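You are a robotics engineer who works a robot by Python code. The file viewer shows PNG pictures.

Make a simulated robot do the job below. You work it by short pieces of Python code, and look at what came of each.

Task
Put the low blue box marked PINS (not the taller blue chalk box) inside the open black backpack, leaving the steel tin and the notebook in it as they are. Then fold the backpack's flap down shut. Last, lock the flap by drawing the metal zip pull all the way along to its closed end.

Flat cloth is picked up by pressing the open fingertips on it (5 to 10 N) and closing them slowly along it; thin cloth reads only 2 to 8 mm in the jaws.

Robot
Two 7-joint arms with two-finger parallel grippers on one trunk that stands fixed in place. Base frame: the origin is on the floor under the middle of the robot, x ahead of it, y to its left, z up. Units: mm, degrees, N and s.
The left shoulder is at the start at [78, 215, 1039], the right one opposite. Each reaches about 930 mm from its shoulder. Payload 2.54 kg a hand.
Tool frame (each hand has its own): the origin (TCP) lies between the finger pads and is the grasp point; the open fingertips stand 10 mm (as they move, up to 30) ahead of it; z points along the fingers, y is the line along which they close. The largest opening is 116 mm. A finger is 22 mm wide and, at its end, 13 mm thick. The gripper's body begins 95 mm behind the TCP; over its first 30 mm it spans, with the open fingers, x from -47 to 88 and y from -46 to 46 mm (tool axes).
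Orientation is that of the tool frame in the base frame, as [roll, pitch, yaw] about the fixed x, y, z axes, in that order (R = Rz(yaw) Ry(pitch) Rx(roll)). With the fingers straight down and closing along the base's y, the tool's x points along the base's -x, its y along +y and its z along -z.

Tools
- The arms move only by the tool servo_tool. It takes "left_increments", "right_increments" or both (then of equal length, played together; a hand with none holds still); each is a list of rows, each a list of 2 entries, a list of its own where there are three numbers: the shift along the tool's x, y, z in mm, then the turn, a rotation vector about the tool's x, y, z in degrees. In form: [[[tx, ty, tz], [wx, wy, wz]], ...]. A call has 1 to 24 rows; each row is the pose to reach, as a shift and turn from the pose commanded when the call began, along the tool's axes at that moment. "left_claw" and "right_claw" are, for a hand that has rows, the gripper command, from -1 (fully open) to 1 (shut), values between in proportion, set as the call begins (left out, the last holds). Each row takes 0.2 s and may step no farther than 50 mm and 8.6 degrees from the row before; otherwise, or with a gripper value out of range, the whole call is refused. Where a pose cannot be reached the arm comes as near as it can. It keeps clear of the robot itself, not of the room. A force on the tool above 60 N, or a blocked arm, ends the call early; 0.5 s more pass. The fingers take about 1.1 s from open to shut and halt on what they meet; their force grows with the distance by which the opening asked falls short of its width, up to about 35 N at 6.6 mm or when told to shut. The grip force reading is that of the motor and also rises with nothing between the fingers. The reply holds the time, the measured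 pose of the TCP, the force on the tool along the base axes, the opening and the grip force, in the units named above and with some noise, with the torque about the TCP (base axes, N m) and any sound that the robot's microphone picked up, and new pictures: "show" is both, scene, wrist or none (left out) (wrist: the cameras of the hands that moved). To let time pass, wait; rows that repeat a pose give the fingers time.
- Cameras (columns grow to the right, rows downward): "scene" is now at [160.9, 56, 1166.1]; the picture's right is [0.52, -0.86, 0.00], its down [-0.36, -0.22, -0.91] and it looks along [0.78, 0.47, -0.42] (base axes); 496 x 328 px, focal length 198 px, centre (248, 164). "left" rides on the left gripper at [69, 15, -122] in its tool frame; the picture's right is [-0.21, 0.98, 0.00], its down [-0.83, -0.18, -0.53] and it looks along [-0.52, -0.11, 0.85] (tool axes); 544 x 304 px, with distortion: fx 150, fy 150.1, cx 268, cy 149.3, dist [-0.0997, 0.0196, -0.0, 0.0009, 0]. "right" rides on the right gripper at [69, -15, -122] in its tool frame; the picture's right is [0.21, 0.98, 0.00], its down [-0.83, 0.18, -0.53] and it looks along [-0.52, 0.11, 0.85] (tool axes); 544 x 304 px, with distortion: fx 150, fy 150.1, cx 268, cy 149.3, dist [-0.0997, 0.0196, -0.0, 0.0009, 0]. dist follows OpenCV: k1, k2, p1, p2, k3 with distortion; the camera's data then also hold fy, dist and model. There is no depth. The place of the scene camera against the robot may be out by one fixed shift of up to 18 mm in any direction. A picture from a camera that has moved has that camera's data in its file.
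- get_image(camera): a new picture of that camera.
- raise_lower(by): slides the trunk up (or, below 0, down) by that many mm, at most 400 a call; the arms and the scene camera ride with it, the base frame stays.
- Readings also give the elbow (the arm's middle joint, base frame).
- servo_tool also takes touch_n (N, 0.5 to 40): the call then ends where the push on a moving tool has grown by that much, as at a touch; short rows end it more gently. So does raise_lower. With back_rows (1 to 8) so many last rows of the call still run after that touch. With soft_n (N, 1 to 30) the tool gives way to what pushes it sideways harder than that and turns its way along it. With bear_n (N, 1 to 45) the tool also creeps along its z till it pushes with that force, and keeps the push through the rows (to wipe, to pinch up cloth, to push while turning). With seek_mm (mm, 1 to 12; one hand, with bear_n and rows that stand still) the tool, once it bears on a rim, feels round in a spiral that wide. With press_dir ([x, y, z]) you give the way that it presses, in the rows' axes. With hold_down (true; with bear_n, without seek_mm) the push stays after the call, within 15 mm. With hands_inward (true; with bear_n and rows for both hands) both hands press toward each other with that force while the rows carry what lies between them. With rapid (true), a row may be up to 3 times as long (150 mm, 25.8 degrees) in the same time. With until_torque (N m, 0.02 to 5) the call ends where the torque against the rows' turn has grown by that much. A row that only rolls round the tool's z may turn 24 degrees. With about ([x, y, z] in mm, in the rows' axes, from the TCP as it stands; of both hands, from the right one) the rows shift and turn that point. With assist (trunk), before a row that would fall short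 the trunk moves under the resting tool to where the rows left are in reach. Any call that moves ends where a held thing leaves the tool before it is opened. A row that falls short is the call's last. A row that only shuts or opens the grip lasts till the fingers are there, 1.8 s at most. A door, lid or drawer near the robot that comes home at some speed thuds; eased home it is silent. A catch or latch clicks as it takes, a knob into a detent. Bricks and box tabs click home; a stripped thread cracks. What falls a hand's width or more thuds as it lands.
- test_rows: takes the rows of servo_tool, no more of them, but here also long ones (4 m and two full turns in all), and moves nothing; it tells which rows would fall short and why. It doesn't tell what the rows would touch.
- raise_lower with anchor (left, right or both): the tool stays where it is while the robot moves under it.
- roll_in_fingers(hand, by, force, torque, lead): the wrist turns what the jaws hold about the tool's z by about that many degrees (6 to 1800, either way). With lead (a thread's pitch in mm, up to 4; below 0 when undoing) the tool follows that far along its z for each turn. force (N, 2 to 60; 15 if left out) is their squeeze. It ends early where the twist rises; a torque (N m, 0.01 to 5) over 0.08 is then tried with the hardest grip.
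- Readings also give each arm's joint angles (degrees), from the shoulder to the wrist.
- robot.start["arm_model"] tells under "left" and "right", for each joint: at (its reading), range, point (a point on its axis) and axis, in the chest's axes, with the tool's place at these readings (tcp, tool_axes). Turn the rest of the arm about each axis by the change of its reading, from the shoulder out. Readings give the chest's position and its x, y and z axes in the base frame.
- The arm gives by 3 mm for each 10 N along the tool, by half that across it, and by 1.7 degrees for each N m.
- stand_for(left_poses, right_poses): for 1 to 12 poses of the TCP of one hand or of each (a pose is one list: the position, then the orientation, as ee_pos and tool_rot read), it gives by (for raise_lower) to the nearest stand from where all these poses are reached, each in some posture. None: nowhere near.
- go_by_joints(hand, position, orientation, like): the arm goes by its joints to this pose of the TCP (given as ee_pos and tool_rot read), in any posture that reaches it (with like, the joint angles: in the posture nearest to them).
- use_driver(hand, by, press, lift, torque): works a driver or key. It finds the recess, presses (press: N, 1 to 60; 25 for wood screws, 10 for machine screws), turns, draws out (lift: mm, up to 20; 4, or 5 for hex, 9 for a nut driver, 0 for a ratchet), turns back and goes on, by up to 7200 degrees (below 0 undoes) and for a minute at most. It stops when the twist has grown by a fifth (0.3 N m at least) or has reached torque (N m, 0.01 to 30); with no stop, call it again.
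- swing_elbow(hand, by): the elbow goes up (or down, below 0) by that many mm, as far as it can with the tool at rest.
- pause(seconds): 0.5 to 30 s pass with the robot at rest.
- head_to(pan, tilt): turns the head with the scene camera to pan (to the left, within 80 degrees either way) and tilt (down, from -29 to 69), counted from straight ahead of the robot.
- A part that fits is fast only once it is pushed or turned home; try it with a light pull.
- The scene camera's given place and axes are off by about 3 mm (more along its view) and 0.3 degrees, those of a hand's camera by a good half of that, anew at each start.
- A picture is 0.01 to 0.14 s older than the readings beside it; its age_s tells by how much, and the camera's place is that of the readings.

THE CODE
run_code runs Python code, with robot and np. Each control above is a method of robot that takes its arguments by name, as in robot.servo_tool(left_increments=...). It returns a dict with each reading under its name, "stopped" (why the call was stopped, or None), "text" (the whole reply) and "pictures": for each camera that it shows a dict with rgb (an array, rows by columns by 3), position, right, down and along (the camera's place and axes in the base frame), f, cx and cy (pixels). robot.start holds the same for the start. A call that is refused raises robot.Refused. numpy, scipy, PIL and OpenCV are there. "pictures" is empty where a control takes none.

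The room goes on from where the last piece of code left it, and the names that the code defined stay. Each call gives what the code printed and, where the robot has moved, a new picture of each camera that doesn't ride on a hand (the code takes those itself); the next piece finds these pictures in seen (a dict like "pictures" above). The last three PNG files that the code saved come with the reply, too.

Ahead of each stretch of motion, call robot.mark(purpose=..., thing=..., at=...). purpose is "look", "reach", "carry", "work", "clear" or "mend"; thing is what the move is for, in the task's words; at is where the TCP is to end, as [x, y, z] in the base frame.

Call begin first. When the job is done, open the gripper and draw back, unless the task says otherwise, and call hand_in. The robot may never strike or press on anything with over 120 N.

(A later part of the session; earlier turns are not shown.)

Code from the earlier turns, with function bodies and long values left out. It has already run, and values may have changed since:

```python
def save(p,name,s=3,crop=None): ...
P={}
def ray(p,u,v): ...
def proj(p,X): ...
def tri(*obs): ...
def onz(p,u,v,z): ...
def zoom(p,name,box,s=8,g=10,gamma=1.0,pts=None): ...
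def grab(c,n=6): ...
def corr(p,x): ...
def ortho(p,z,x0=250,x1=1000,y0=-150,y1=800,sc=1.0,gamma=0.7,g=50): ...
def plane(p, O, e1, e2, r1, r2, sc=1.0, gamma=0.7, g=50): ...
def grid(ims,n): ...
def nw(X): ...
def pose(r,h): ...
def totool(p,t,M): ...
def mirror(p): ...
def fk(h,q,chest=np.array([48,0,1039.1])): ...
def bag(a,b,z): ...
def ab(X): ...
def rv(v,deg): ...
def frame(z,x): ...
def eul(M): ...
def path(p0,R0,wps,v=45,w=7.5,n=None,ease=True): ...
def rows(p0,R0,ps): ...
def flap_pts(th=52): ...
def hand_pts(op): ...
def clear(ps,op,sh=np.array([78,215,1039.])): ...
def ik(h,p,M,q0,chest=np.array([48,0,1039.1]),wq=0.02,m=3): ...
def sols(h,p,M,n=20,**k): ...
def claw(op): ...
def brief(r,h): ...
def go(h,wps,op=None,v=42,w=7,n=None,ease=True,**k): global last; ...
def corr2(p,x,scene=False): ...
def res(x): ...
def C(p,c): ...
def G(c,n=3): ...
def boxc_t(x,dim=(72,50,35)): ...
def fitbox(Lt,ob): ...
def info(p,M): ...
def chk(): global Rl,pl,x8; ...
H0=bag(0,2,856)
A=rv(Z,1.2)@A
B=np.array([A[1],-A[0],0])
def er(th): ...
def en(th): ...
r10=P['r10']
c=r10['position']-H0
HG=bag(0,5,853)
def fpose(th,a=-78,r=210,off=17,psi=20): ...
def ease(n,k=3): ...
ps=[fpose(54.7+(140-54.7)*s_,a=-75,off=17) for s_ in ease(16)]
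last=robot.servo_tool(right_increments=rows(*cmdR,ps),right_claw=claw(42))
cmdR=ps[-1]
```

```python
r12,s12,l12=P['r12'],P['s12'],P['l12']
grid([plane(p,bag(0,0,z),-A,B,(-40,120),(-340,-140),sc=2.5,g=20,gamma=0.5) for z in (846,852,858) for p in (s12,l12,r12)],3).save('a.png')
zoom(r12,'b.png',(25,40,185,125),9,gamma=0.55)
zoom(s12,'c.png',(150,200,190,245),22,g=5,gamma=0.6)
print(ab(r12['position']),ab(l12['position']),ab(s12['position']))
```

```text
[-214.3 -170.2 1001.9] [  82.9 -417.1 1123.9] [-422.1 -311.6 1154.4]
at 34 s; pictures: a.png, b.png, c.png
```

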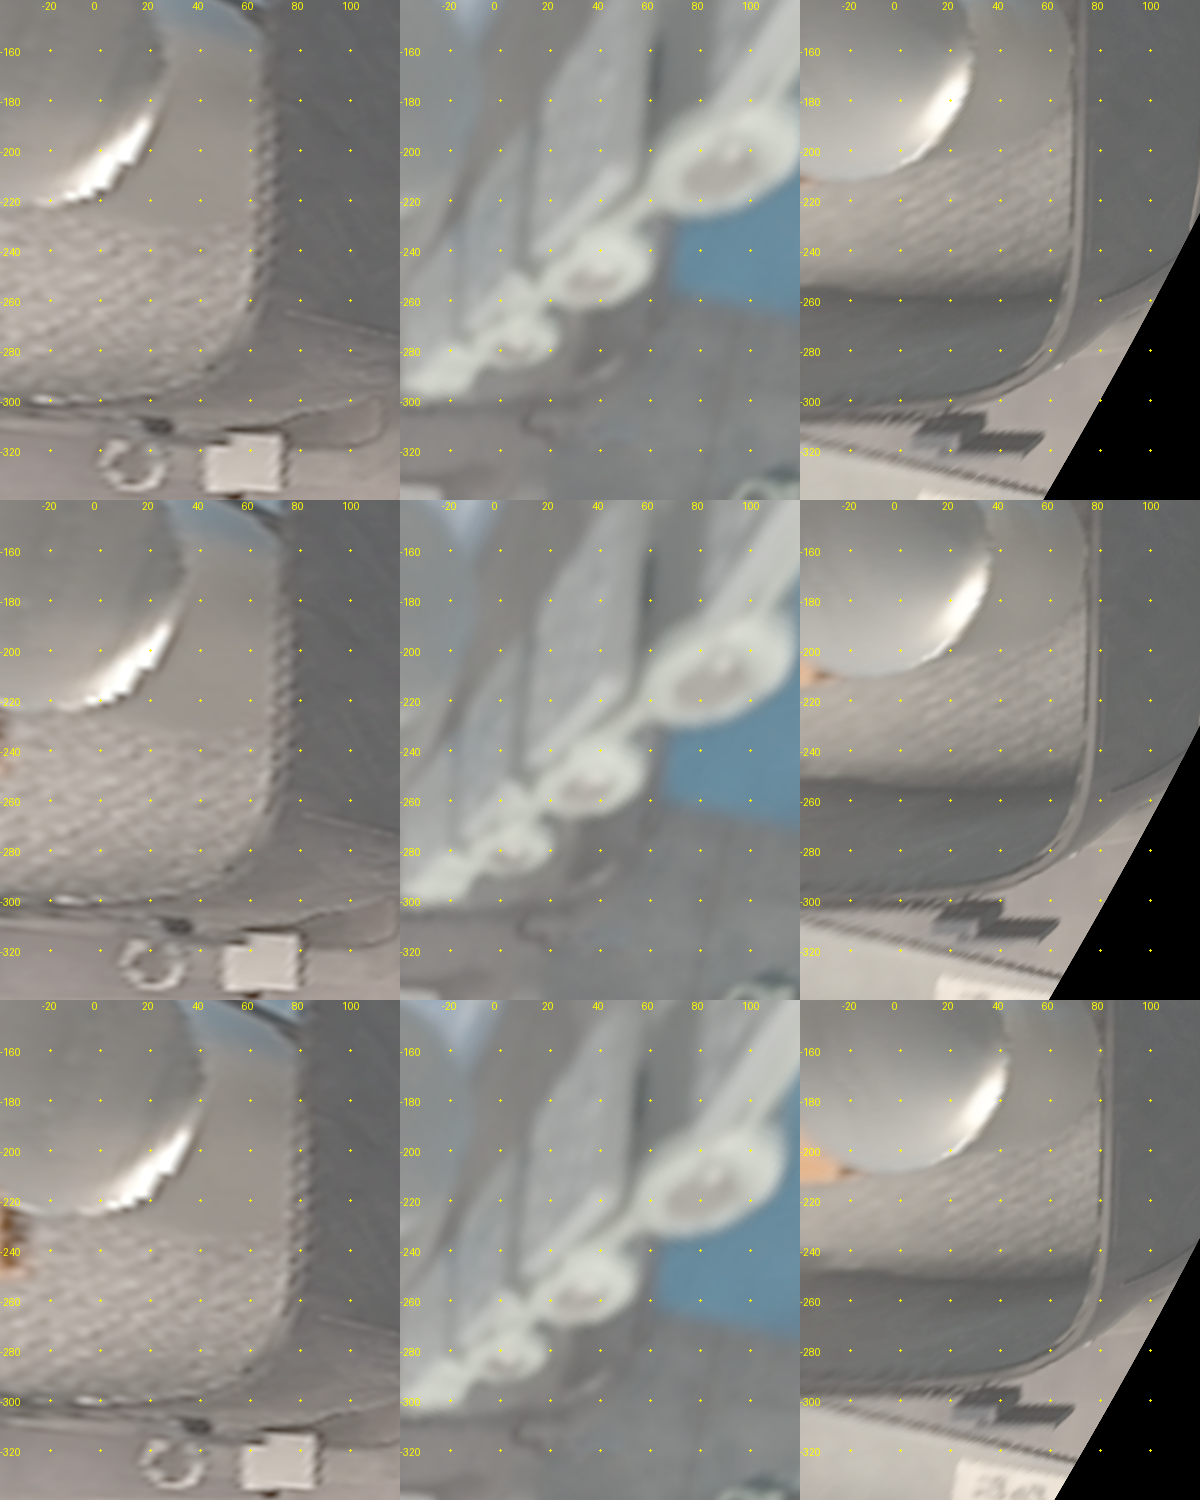

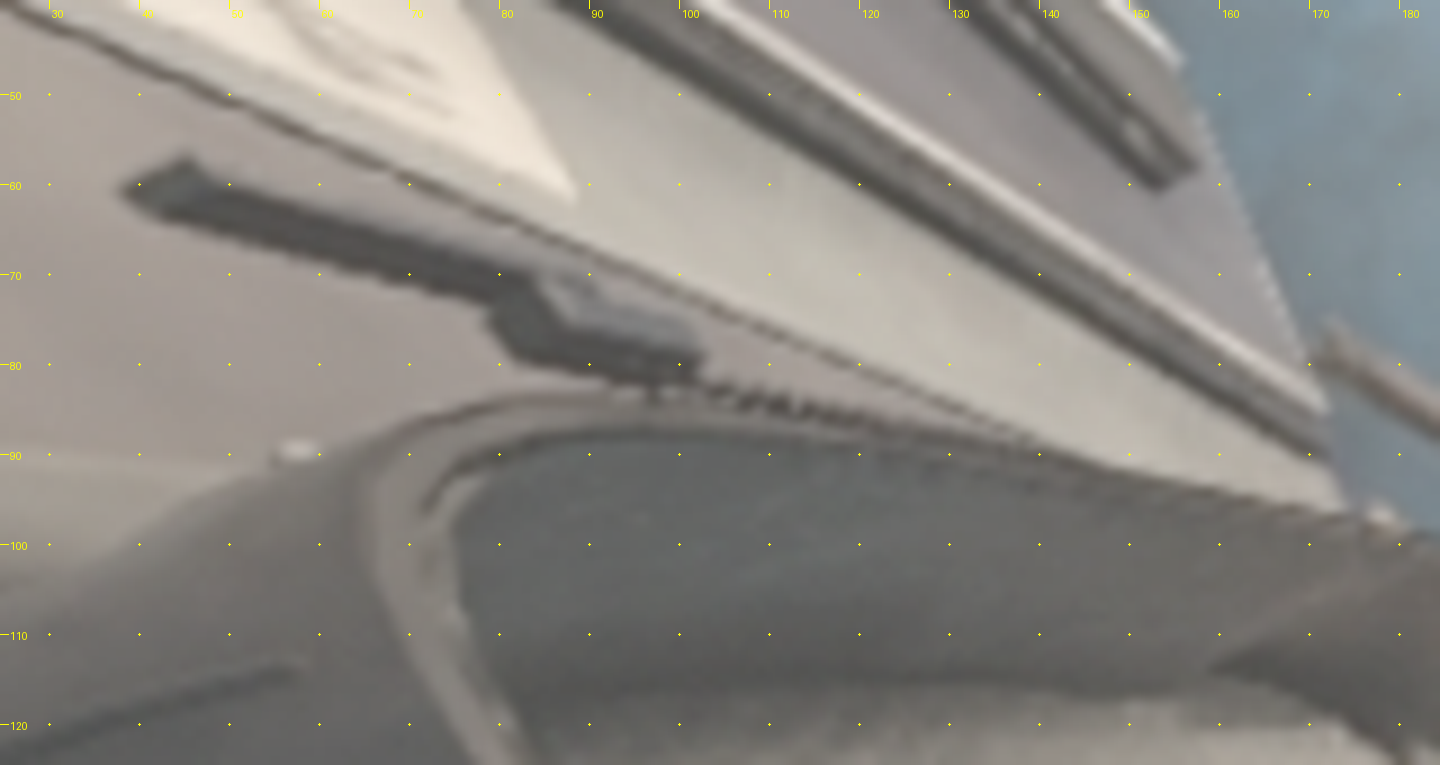

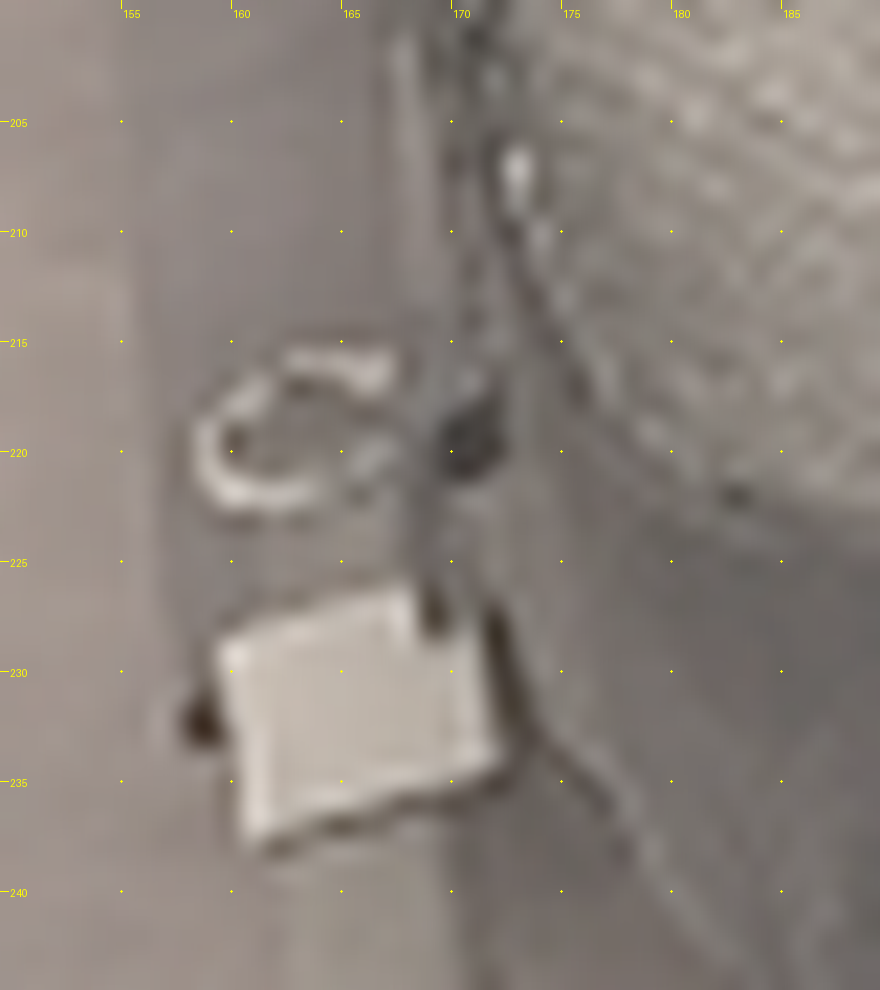

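```python
pe,Me=fpose(175,a=-75)
print('tool y up?',Me[2,1])
def tc(a,z,p,b=-213):
    M=rv(B,-p)@Me
    if M[2,2]>Me[2,2]+1e-6: M=rv(B,p)@Me
    return bag(a,b,z)-M@np.array([0,-21*np.sign(Me[2,1]),30]),M
ps=[fpose(t,a=-75) for t in (142,146,151.5,157)]+[tc(-47,920,5,-205),tc(-48,903,11,-209),tc(-50,889,17,-211),tc(-53,880,23,-212),tc(-57,875,28),tc(-60,873,31)]
for p,M in ps: print(ab(p),ab(p+M@[0,-21*np.sign(Me[2,1]),30]),M[2,2].round(2))
t=robot.test_rows(right_increments=rows(*cmdR,ps))['text'];print(t)
if 'every' in t:
    last=robot.servo_tool(right_increments=rows(*cmdR,ps));brief(last,'right');cmdR=ps[-1]
    P['r13']=G('right');P['s13']=G('scene');P['l13']=G('left')
    save(P['r13'],'a.png');zoom(P['s13'],'b.png',(140,130,310,260),8,gamma=0.6);save(P['l13'],'c.png')
```

```text
tool y up? 0.9961946980917457
[ -75.  -150.   995.7] [ -46.8 -171.   985.5] 0.21
[ -75.  -159.6  984.5] [ -46.8 -179.8  972.9] 0.19
[ -75.  -171.4  968.1] [ -46.8 -190.5  954.6] 0.16
[ -75.  -181.7  950.7] [ -46.8 -199.3  935.4] 0.13
[ -73.3 -192.9  942.4] [ -47. -205.  920.] -0.05
[ -71.9 -196.9  928. ] [ -48. -209.  903.] -0.15
[ -71.1 -198.9  916.4] [ -50. -211.  889.] -0.25
[ -71.1 -199.9  909.4] [ -53. -212.  880.] -0.34
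[ -72.5 -200.9  905.9] [ -57. -213.  875.] -0.41
[ -73.9 -200.9  904.7] [ -60. -213.  873.] -0.46
every row is in reach
Traceback (most recent call last):
  File "code40", line 12, in <module>
    last=robot.servo_tool(right_increments=rows(*cmdR,ps));brief(last,'right');cmdR=ps[-1]
Refused: row 5 steps farther than a row can; nothing moved
at 34 s; pictures: scene
```

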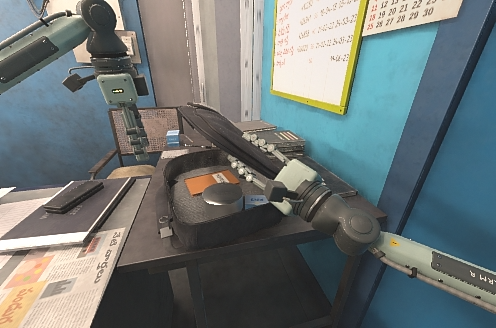

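```python
def tc(a,z,p,b=-213,th=175):
    Me=fpose(th)[1];M=rv(B,-p)@Me
    if M[2,2]>Me[2,2]+1e-6: M=rv(B,p)@Me
    return bag(a,b,z)-M@np.array([0,-21,30]),M
ps=[fpose(t,a=-75) for t in (142,146,151.5,157)]+[tc(-47,918,5,-205,162),tc(-48,902,11,-209,166),tc(-50,889,17,-211,170),tc(-53,880,23,-212,173),tc(-57,875,28,-213,174.5),tc(-60,873,31)]
last=robot.servo_tool(right_increments=rows(*cmdR,ps));brief(last,'right');cmdR=ps[-1]
P['r13']=G('right');P['s13']=G('scene');P['l13']=G('left')
save(P['r13'],'a.png');zoom(P['s13'],'b.png',(140,130,310,260),8,gamma=0.6);save(P['l13'],'c.png')
```

```text
t 36.9 stopped None pos [442.4, 284.5, 903.5] ab [ -74.  -201.   903.5] rot [118.3, -14.4, 162.5] F [-2.4, 1.1, -1.7] T [0.0, 0.07, 0.04] w 41.9 1.0 q [117.9, 1.9, -120.1, 107.3, -7.2, -11.0, -128.7] elb [392.2, -207.3, 1193.0]
at 37 s; pictures: scene, a.png, b.png, c.png
```

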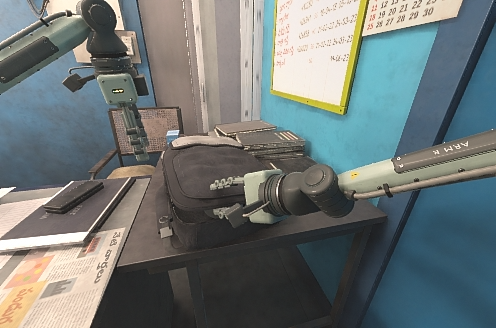

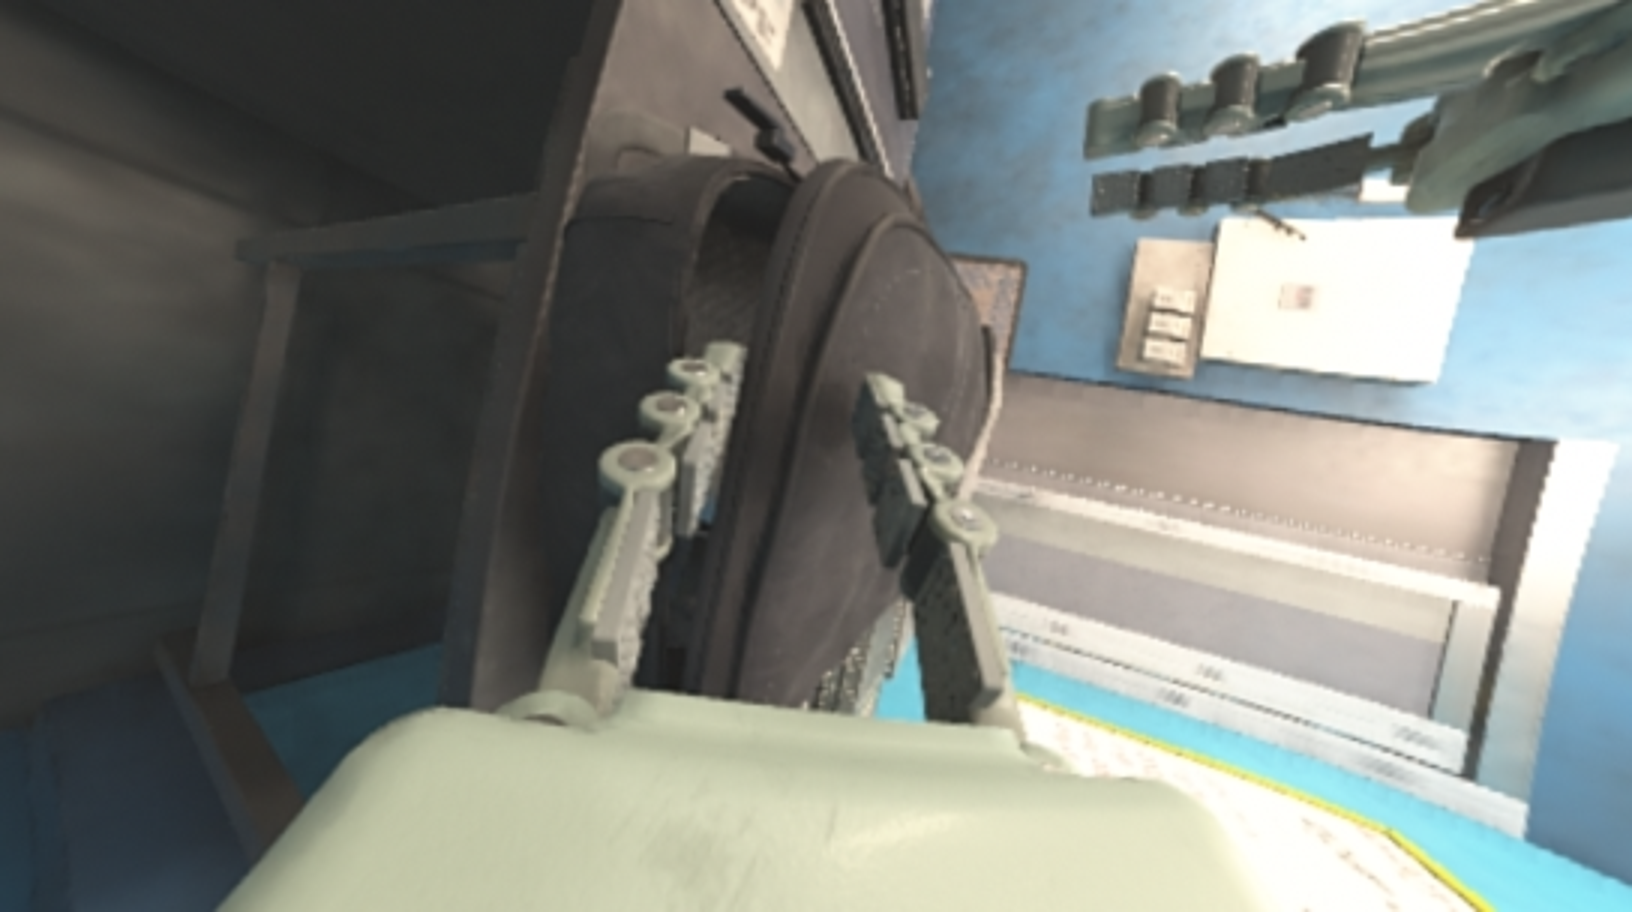

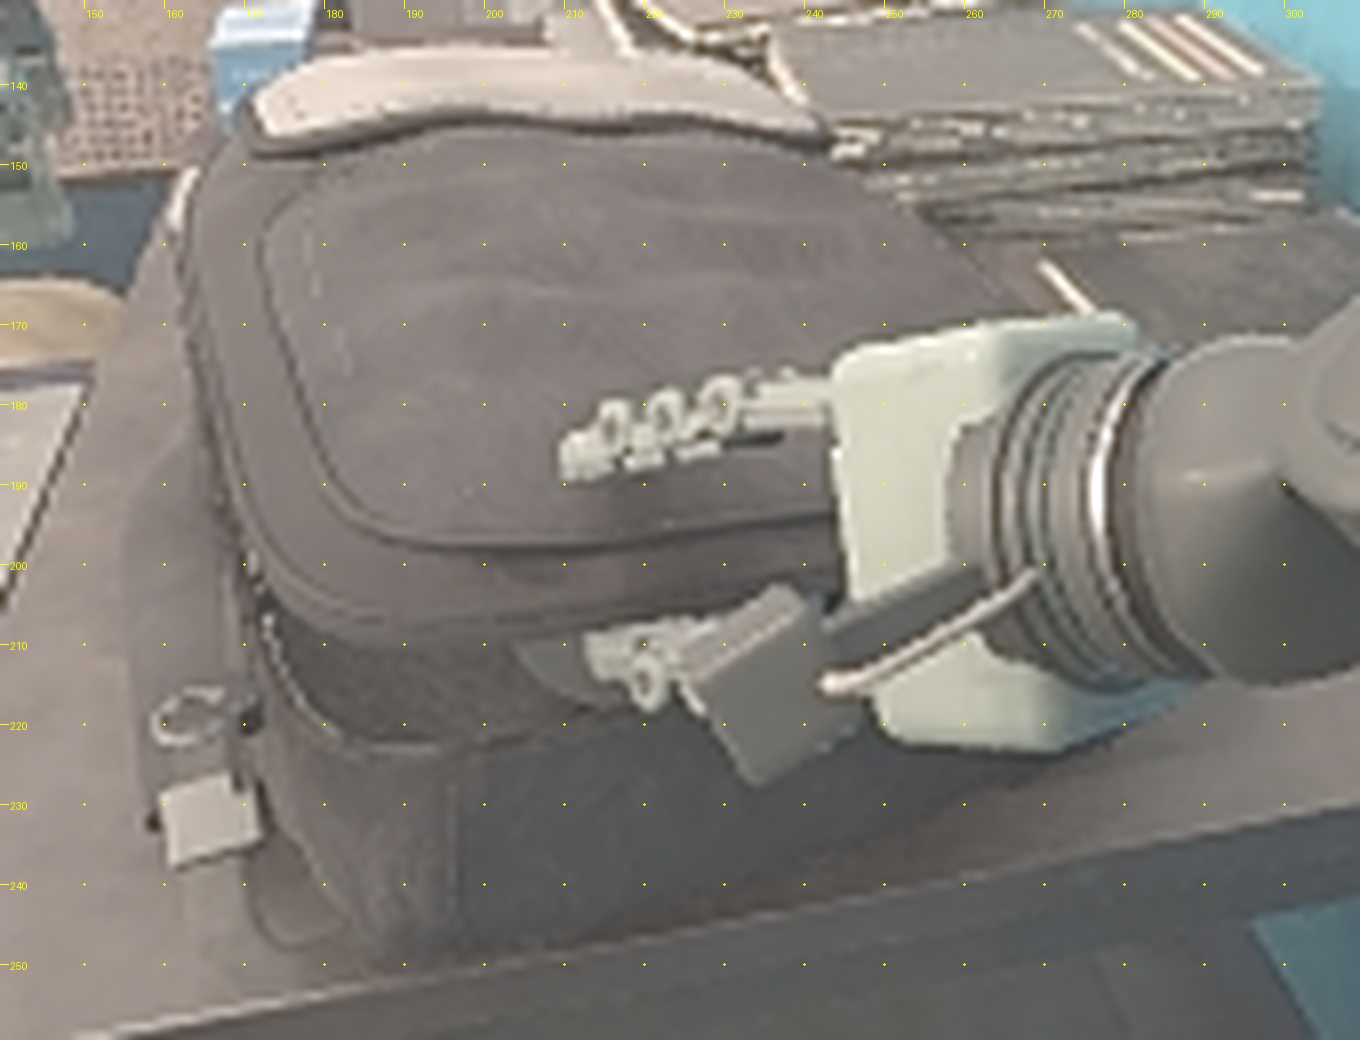

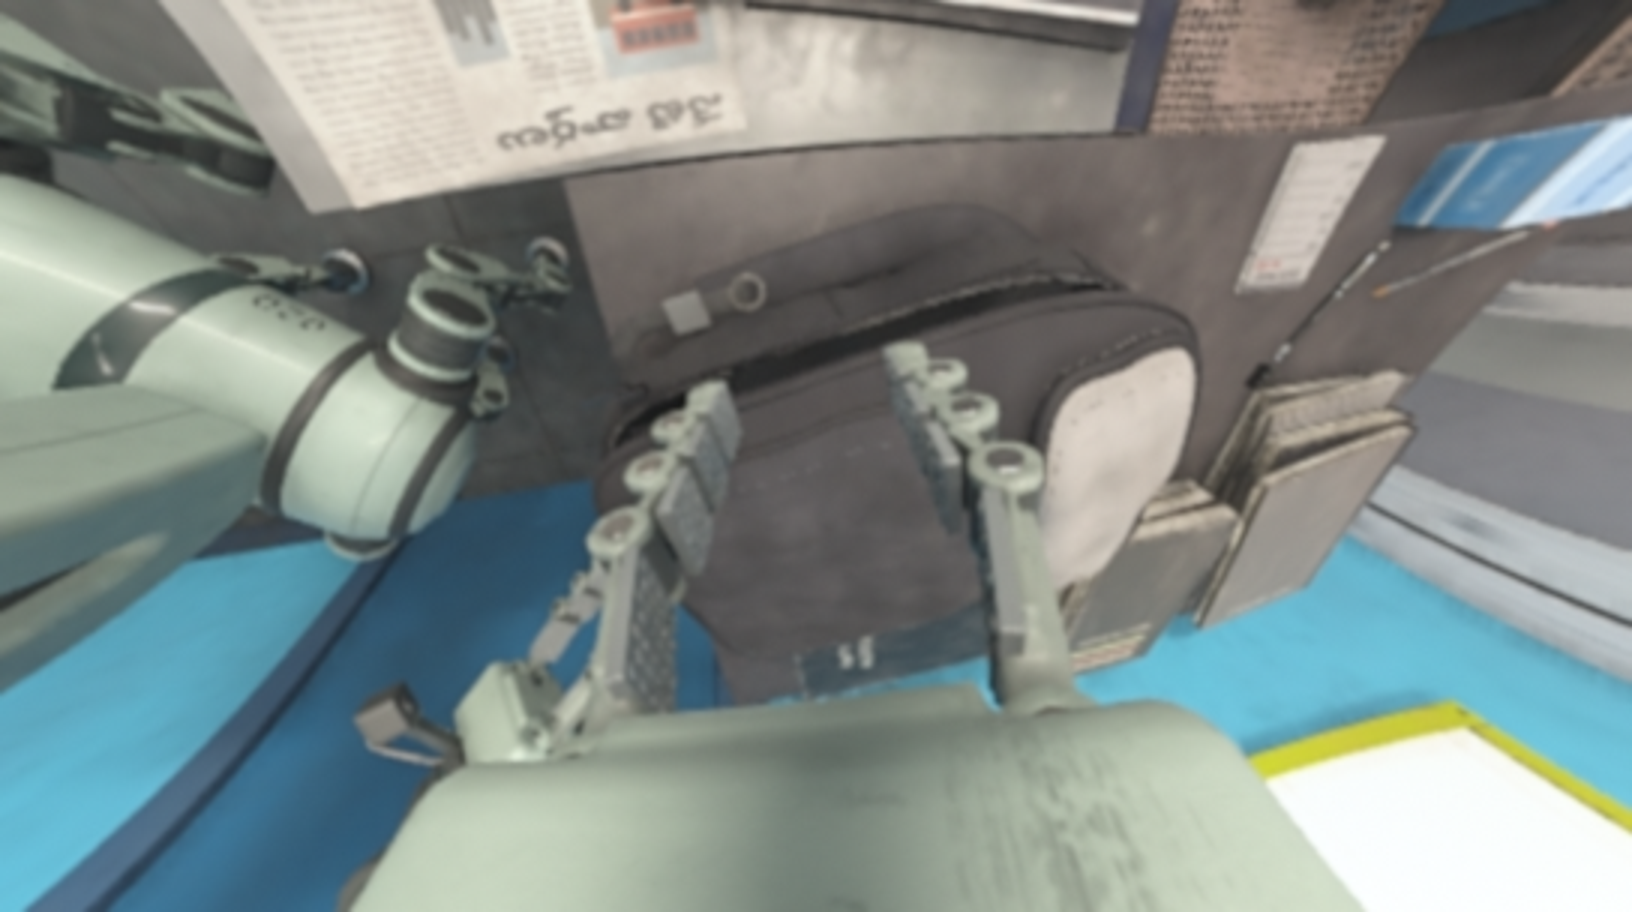

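```python
ps=[tc(a,z,p) for a,z,p in [(-63,871.5,32),(-67,870,33),(-71,868.5,34),(-75,867,35),(-80,866,36),(-87,867,38),(-94,872,42)]]
robot.mark(purpose='work',thing="backpack's flap",at=ps[-1][0].tolist())
last=robot.servo_tool(right_increments=rows(*cmdR,ps));brief(last,'right');cmdR=ps[-1];print(last['text'])
P['r14']=G('right');P['s14']=G('scene');P['l14']=G('left',5)
save(P['r14'],'a.png');zoom(P['s14'],'b.png',(140,130,310,260),8,gamma=0.6);zoom(P['l14'],'c.png',(190,60,400,180),8,gamma=0.6)
```

```text
t 38.8 stopped None pos [427.7, 260.4, 906.3] ab [-102.2 -200.4  906.3] rot [129.6, -17.0, 159.4] F [-0.1, -0.2, 0.2] T [-0.03, 0.04, 0.07] w 41.9 0.1 q [128.7, -0.4, -124.1, 108.1, 0.1, -0.7, -122.7] elb [354.6, -195.7, 1247.2]
t: 38.8
left_ee_pos: [407.1, 494.4, 1005.5]
left_tool_rot: [170.6, 3.8, 142.7]
left_force: [-0.6, -0.9, -0.5]
left_ft_torque: [0.0, -0.01, -0.02]
left_grip_width: 56.6
left_grip_force: 0.0
left_joint angles: [109.1, 89.0, -75.0, 107.9, 93.3, -115.8, -18.8]
left_elbow: [98.3, 565.4, 1050.9]
right_ee_pos: [427.7, 260.4, 906.3]
right_tool_rot: [129.6, -17.0, 159.4]
right_force: [-0.1, -0.2, 0.2]
right_ft_torque: [-0.03, 0.04, 0.07]
right_grip_width: 41.9
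right_grip_force: 0.1
right_joint angles: [128.7, -0.4, -124.1, 108.1, 0.1, -0.7, -122.7]
right_elbow: [354.6, -195.7, 1247.2]
right joints allow a turn about the tool's z of: [360.0, -140.0]
trunk travel left (down, up): [-275.0, 14.0]
chest position: [47.6, 0.2, 1037.7]
chest axes: [[1.0, 0.0, 0.0], [0.0, 1.0, 0.0001], [0.0, -0.0001, 1.0]]
head pan, tilt: [31.0, 24.9]
heard: thud
at 39 s; pictures: scene, a.png, b.png, c.png
```

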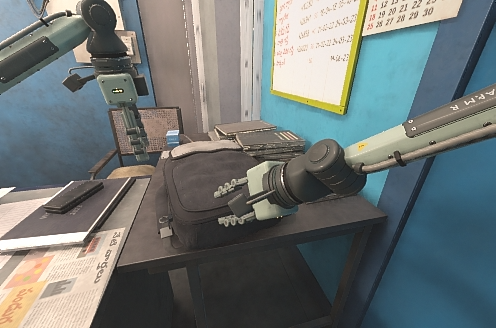

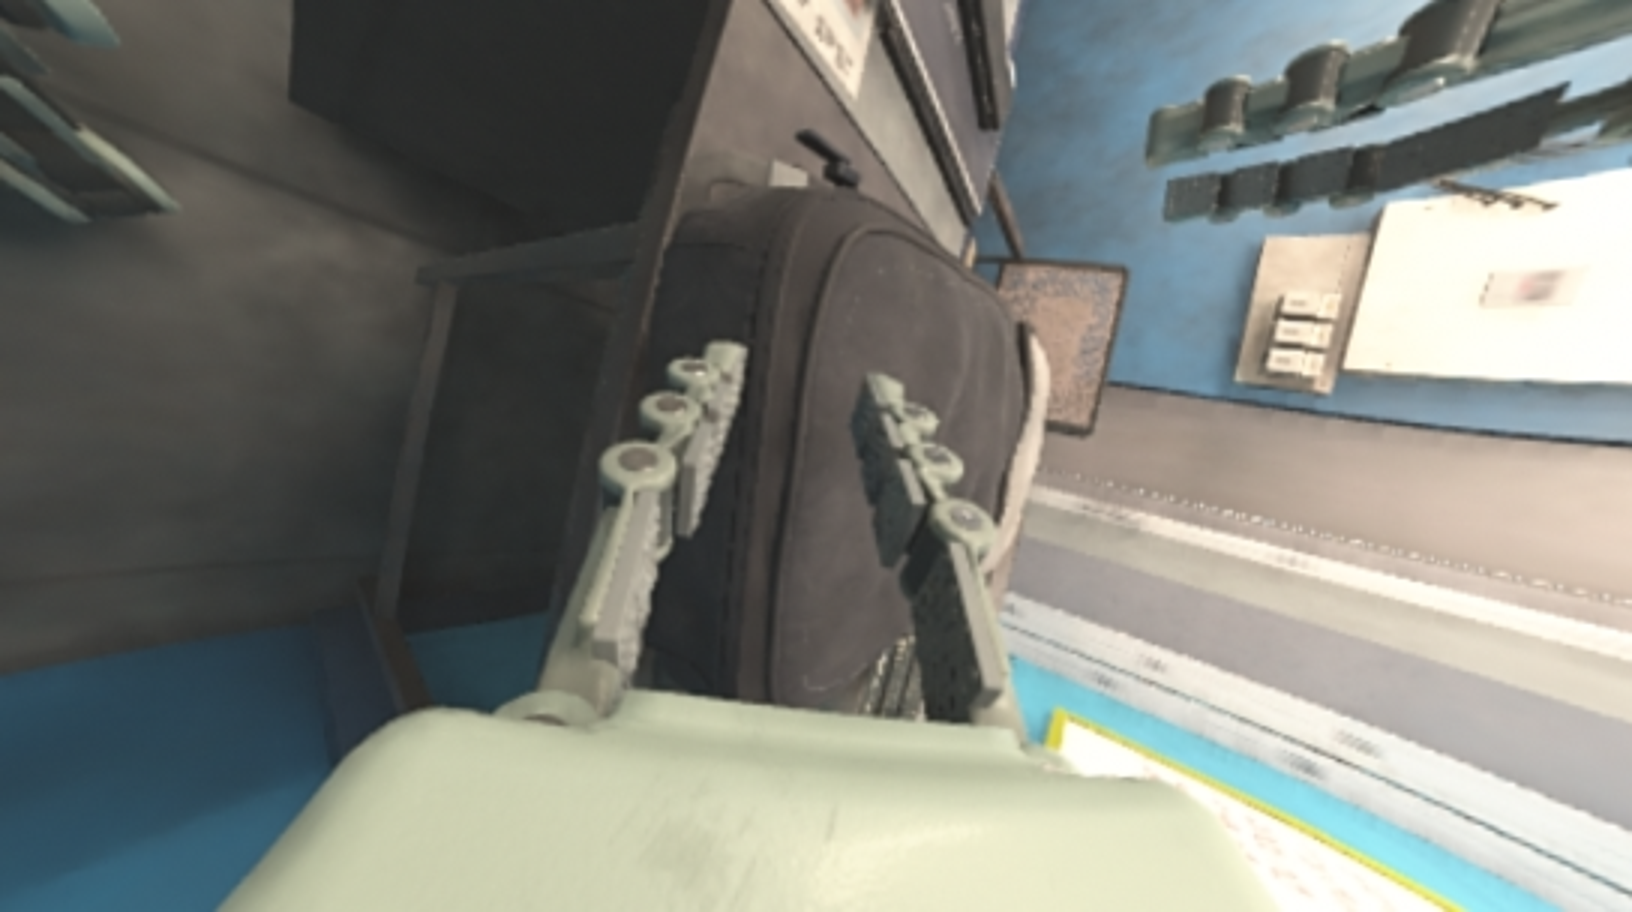

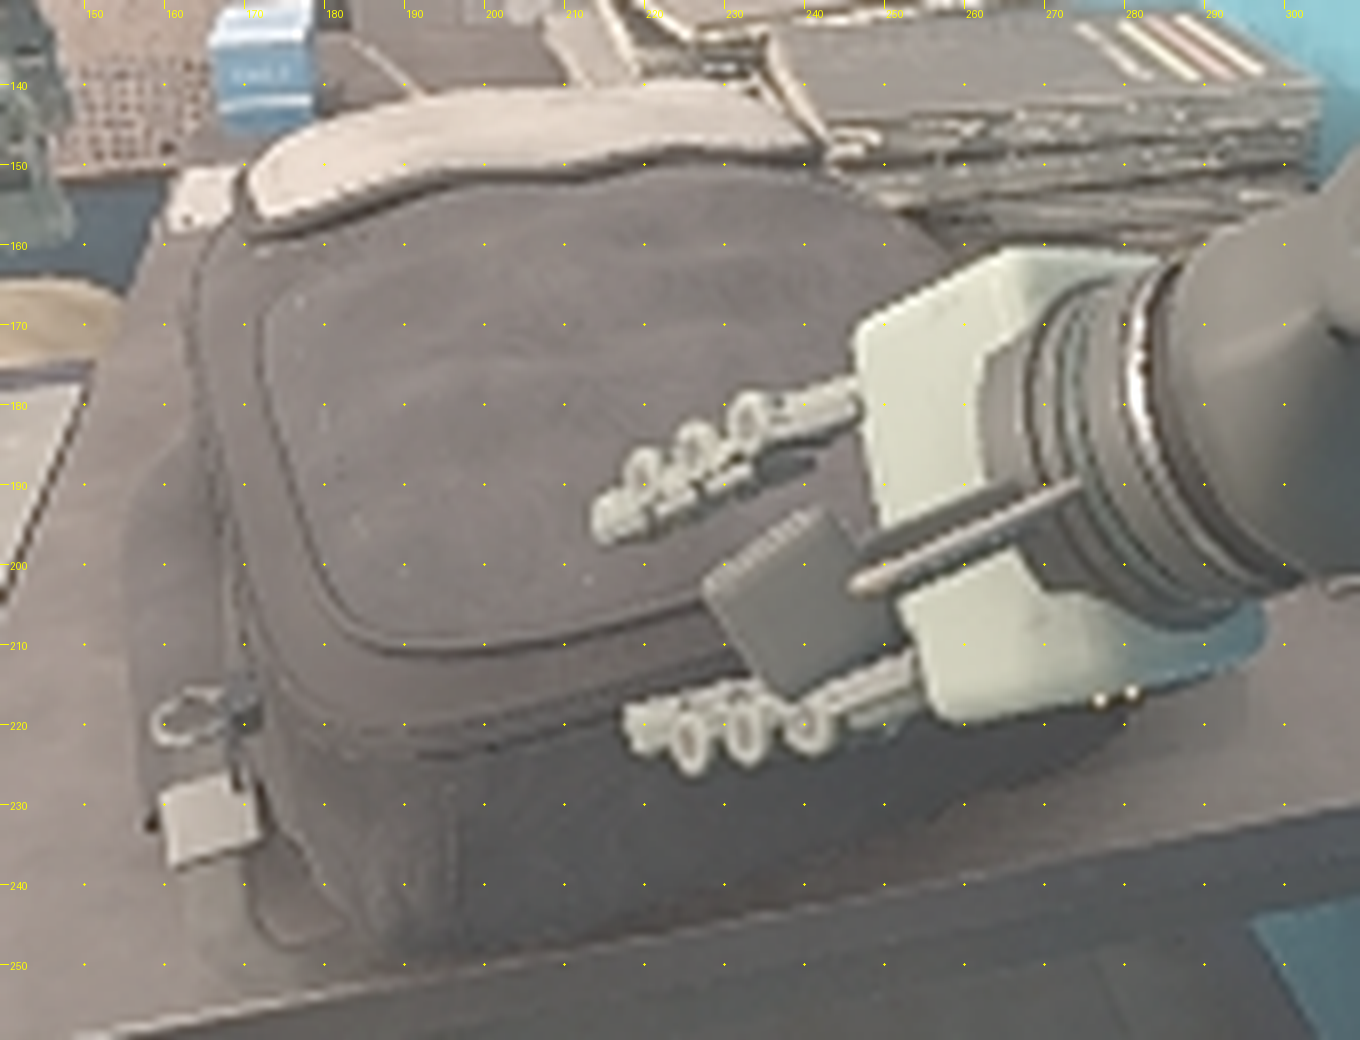

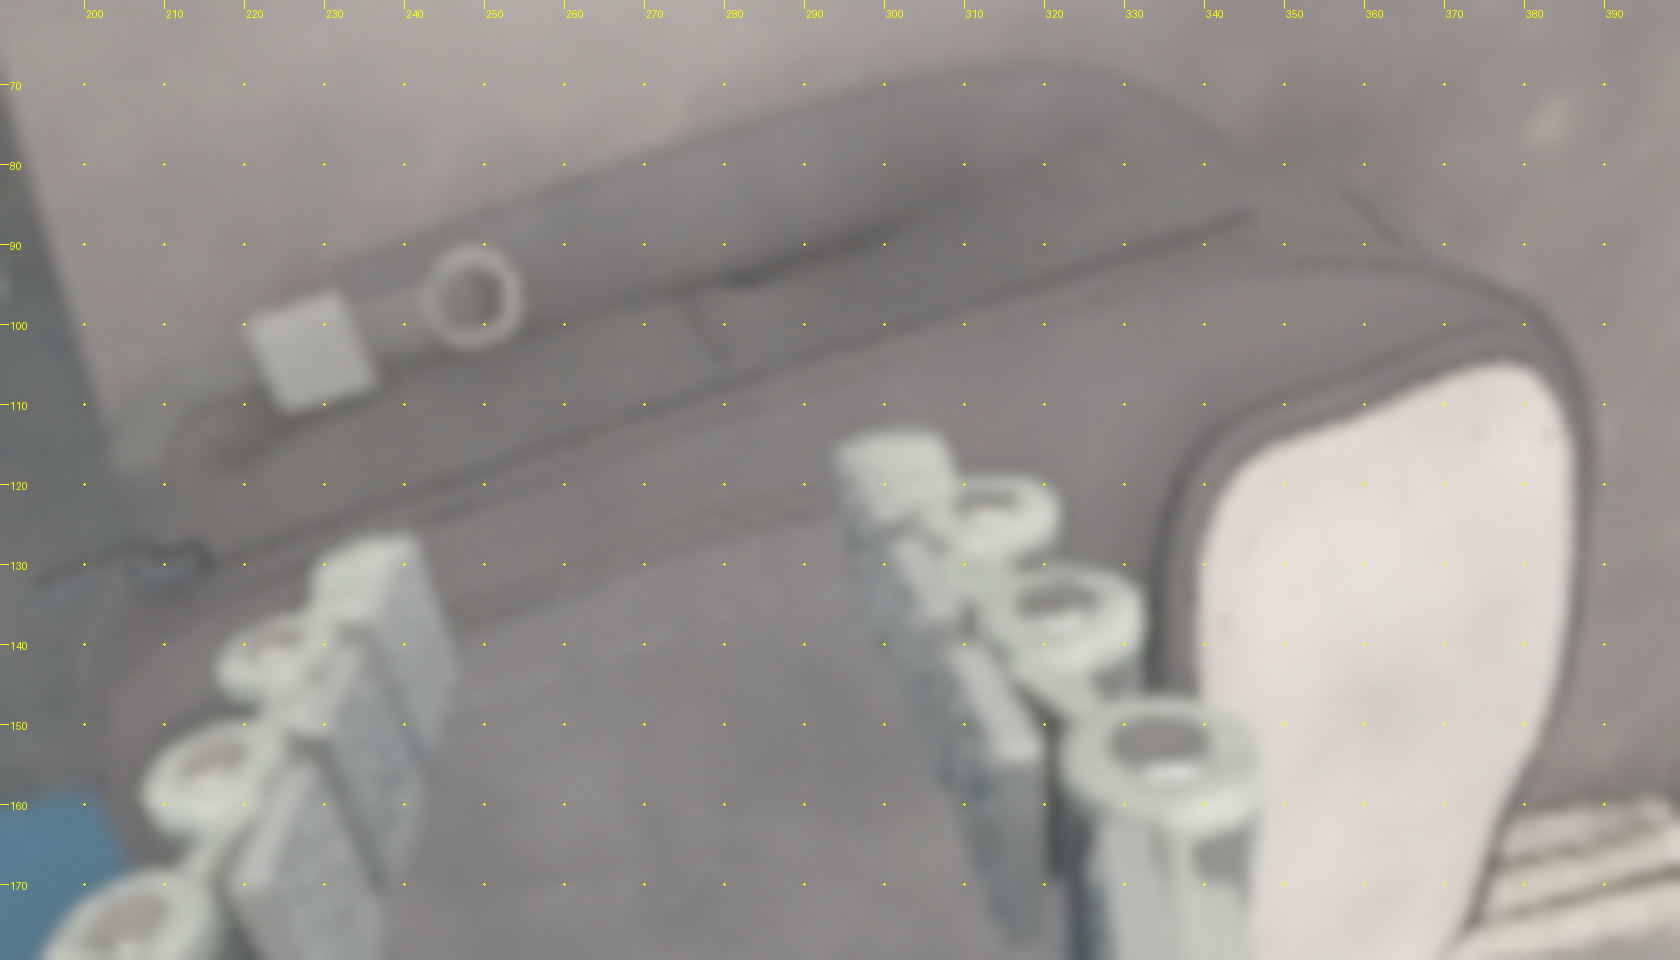

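```python
r13,r14,l14,s14=P['r13'],G('right',8),G('left',12),P['s14']
def zoomc(p,name,box,s,g=5,pts=None):
    q=dict(p);a=p['rgb'].astype(float);c=a[box[1]:box[3],box[0]:box[2]];lo,hi=np.percentile(c,[0.2,93])
    q['rgb']=np.clip((a-lo)/(hi-lo)*235+10,0,255);zoom(q,name,box,s,g,pts=pts)
zoomc(r13,'a.png',(225,18,285,68),18);zoomc(r14,'b.png',(250,32,305,77),18);zoomc(l14,'c.png',(183,113,228,148),22)
print(ab(onz(l14,346.5,86,846)),ab(onz(l14,240,122,846)))
```

```text
[ 264.6 -303.7  846. ] [  40.7 -304.7  846. ]
at 39 s; pictures: a.png, b.png, c.png
```

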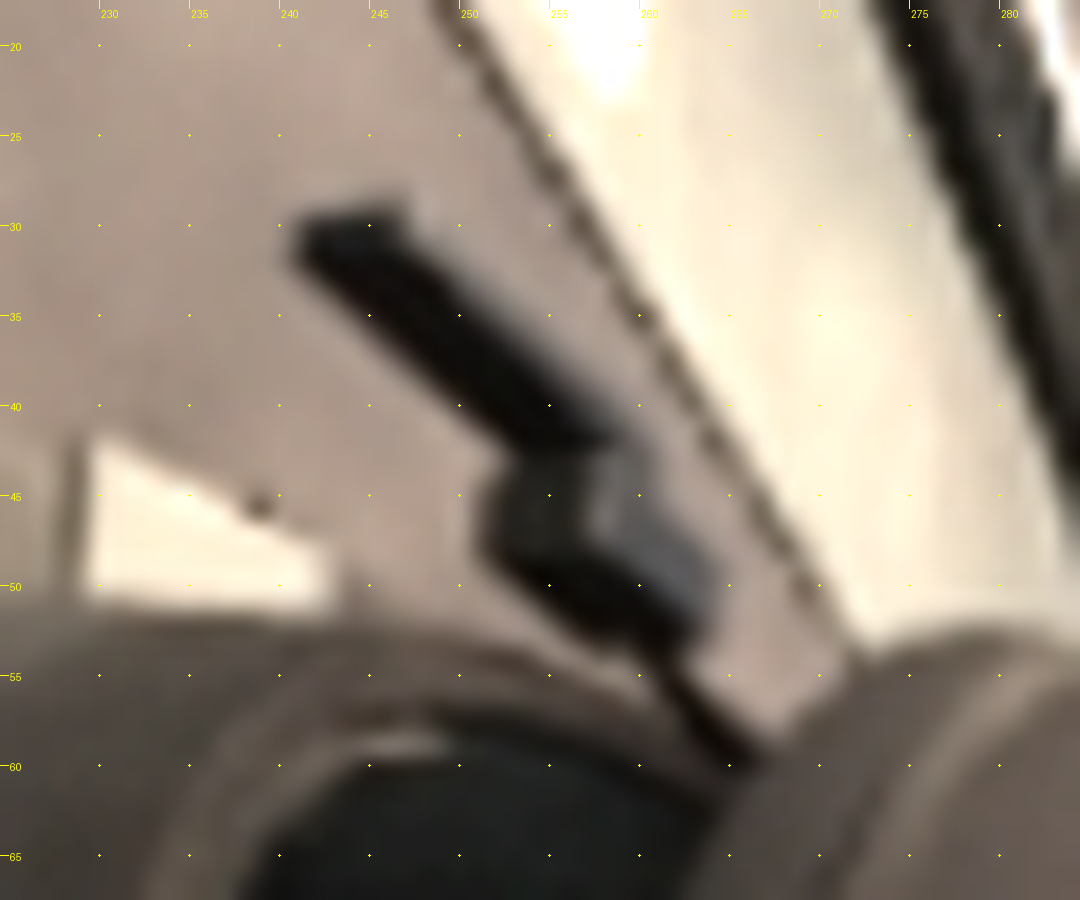

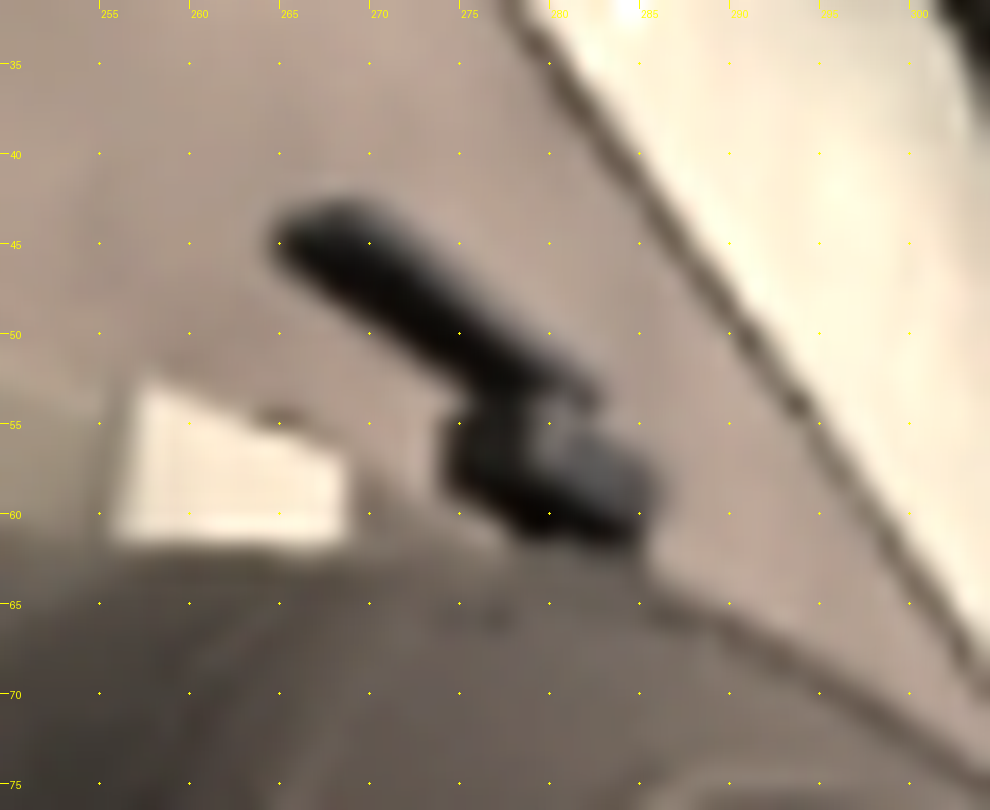

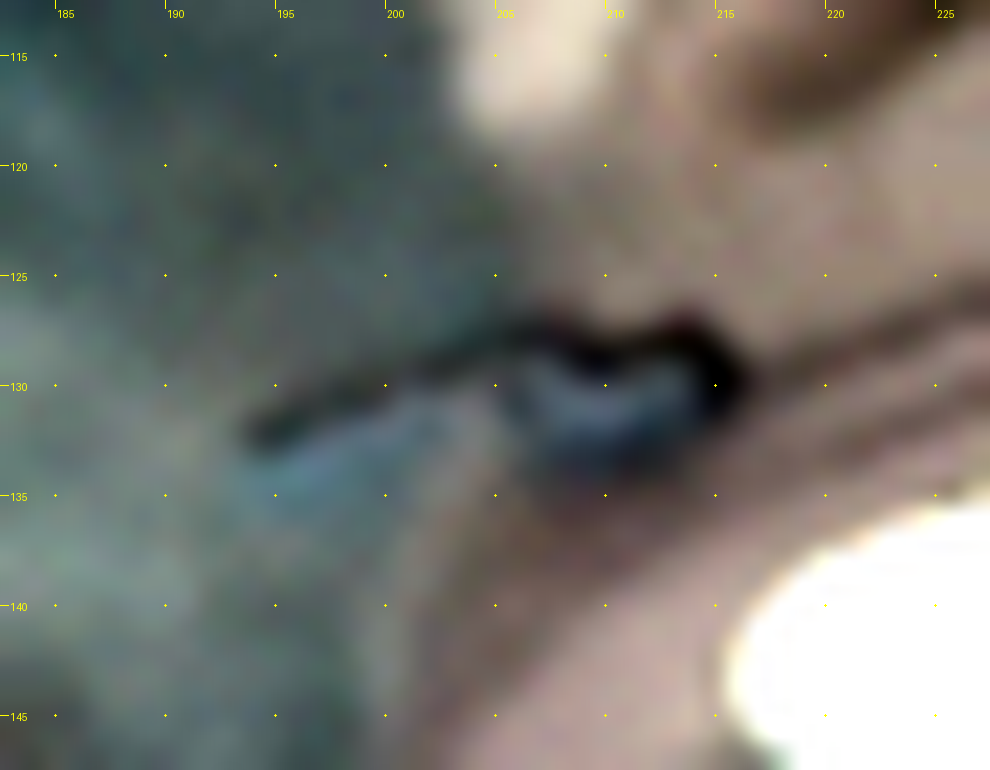

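```python
def T_(n,*o):
    X,e=tri(*o);print(n,ab(X),e)
T_('tab top outer end',(r12,45.5,56),(r13,247,27.7),(r14,270,42.2),(l14,192.7,134))
T_('tab top outer end R',(r12,45.5,56),(r13,247,27.7),(r14,270,42.2))
T_('tab bottom inner end',(r12,37.3,61),(r13,240,32),(r14,264,45.5),(s12,169.3,228.5))
T_('slider top near inner',(r12,87.5,76.5),(r13,257.3,48),(r14,279,58),(l14,207,135))
T_('slider top near inner R',(r12,87.5,76.5),(r13,257.3,48),(r14,279,58))
T_('slider bottom near inner',(r12,81.5,79.5),(r13,251,48.7),(r14,273.7,58.7),(s12,172,221.3))
T_('slider top far outer',(r12,101,75),(r13,264.3,48.5),(r14,286.5,57.5),(l14,214,129))
T_('slider top far inner',(r12,103.3,79),(r13,263.5,53),(r14,285.5,61),(l14,215.3,132.5))
```

```text
tab top outer end [ -52.6 -318.2  852.3] [1.8, 0.6, 1.4, 0.5]
tab top outer end R [ -60.5 -312.7  858.9] [1.2, 0.6, 1.1]
tab bottom inner end [ -52.8 -316.1  844.1] [2.7, 1.0, 1.6, 2.5]
slider top near inner [ -28.9 -306.3  852.5] [2.4, 1.0, 1.0, 0.9]
slider top near inner R [ -38.6 -301.2  859.5] [1.6, 0.7, 1.0]
slider bottom near inner [ -27.5 -308.   842.6] [2.2, 0.7, 1.5, 1.2]
slider top far outer [ -10.5 -313.3  852.8] [1.7, 0.4, 1.0, 1.2]
slider top far inner [ -12.  -306.8  853.3] [1.9, 0.4, 0.7, 2.2]
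at 39 s; pictures: none, as the robot has not moved
```

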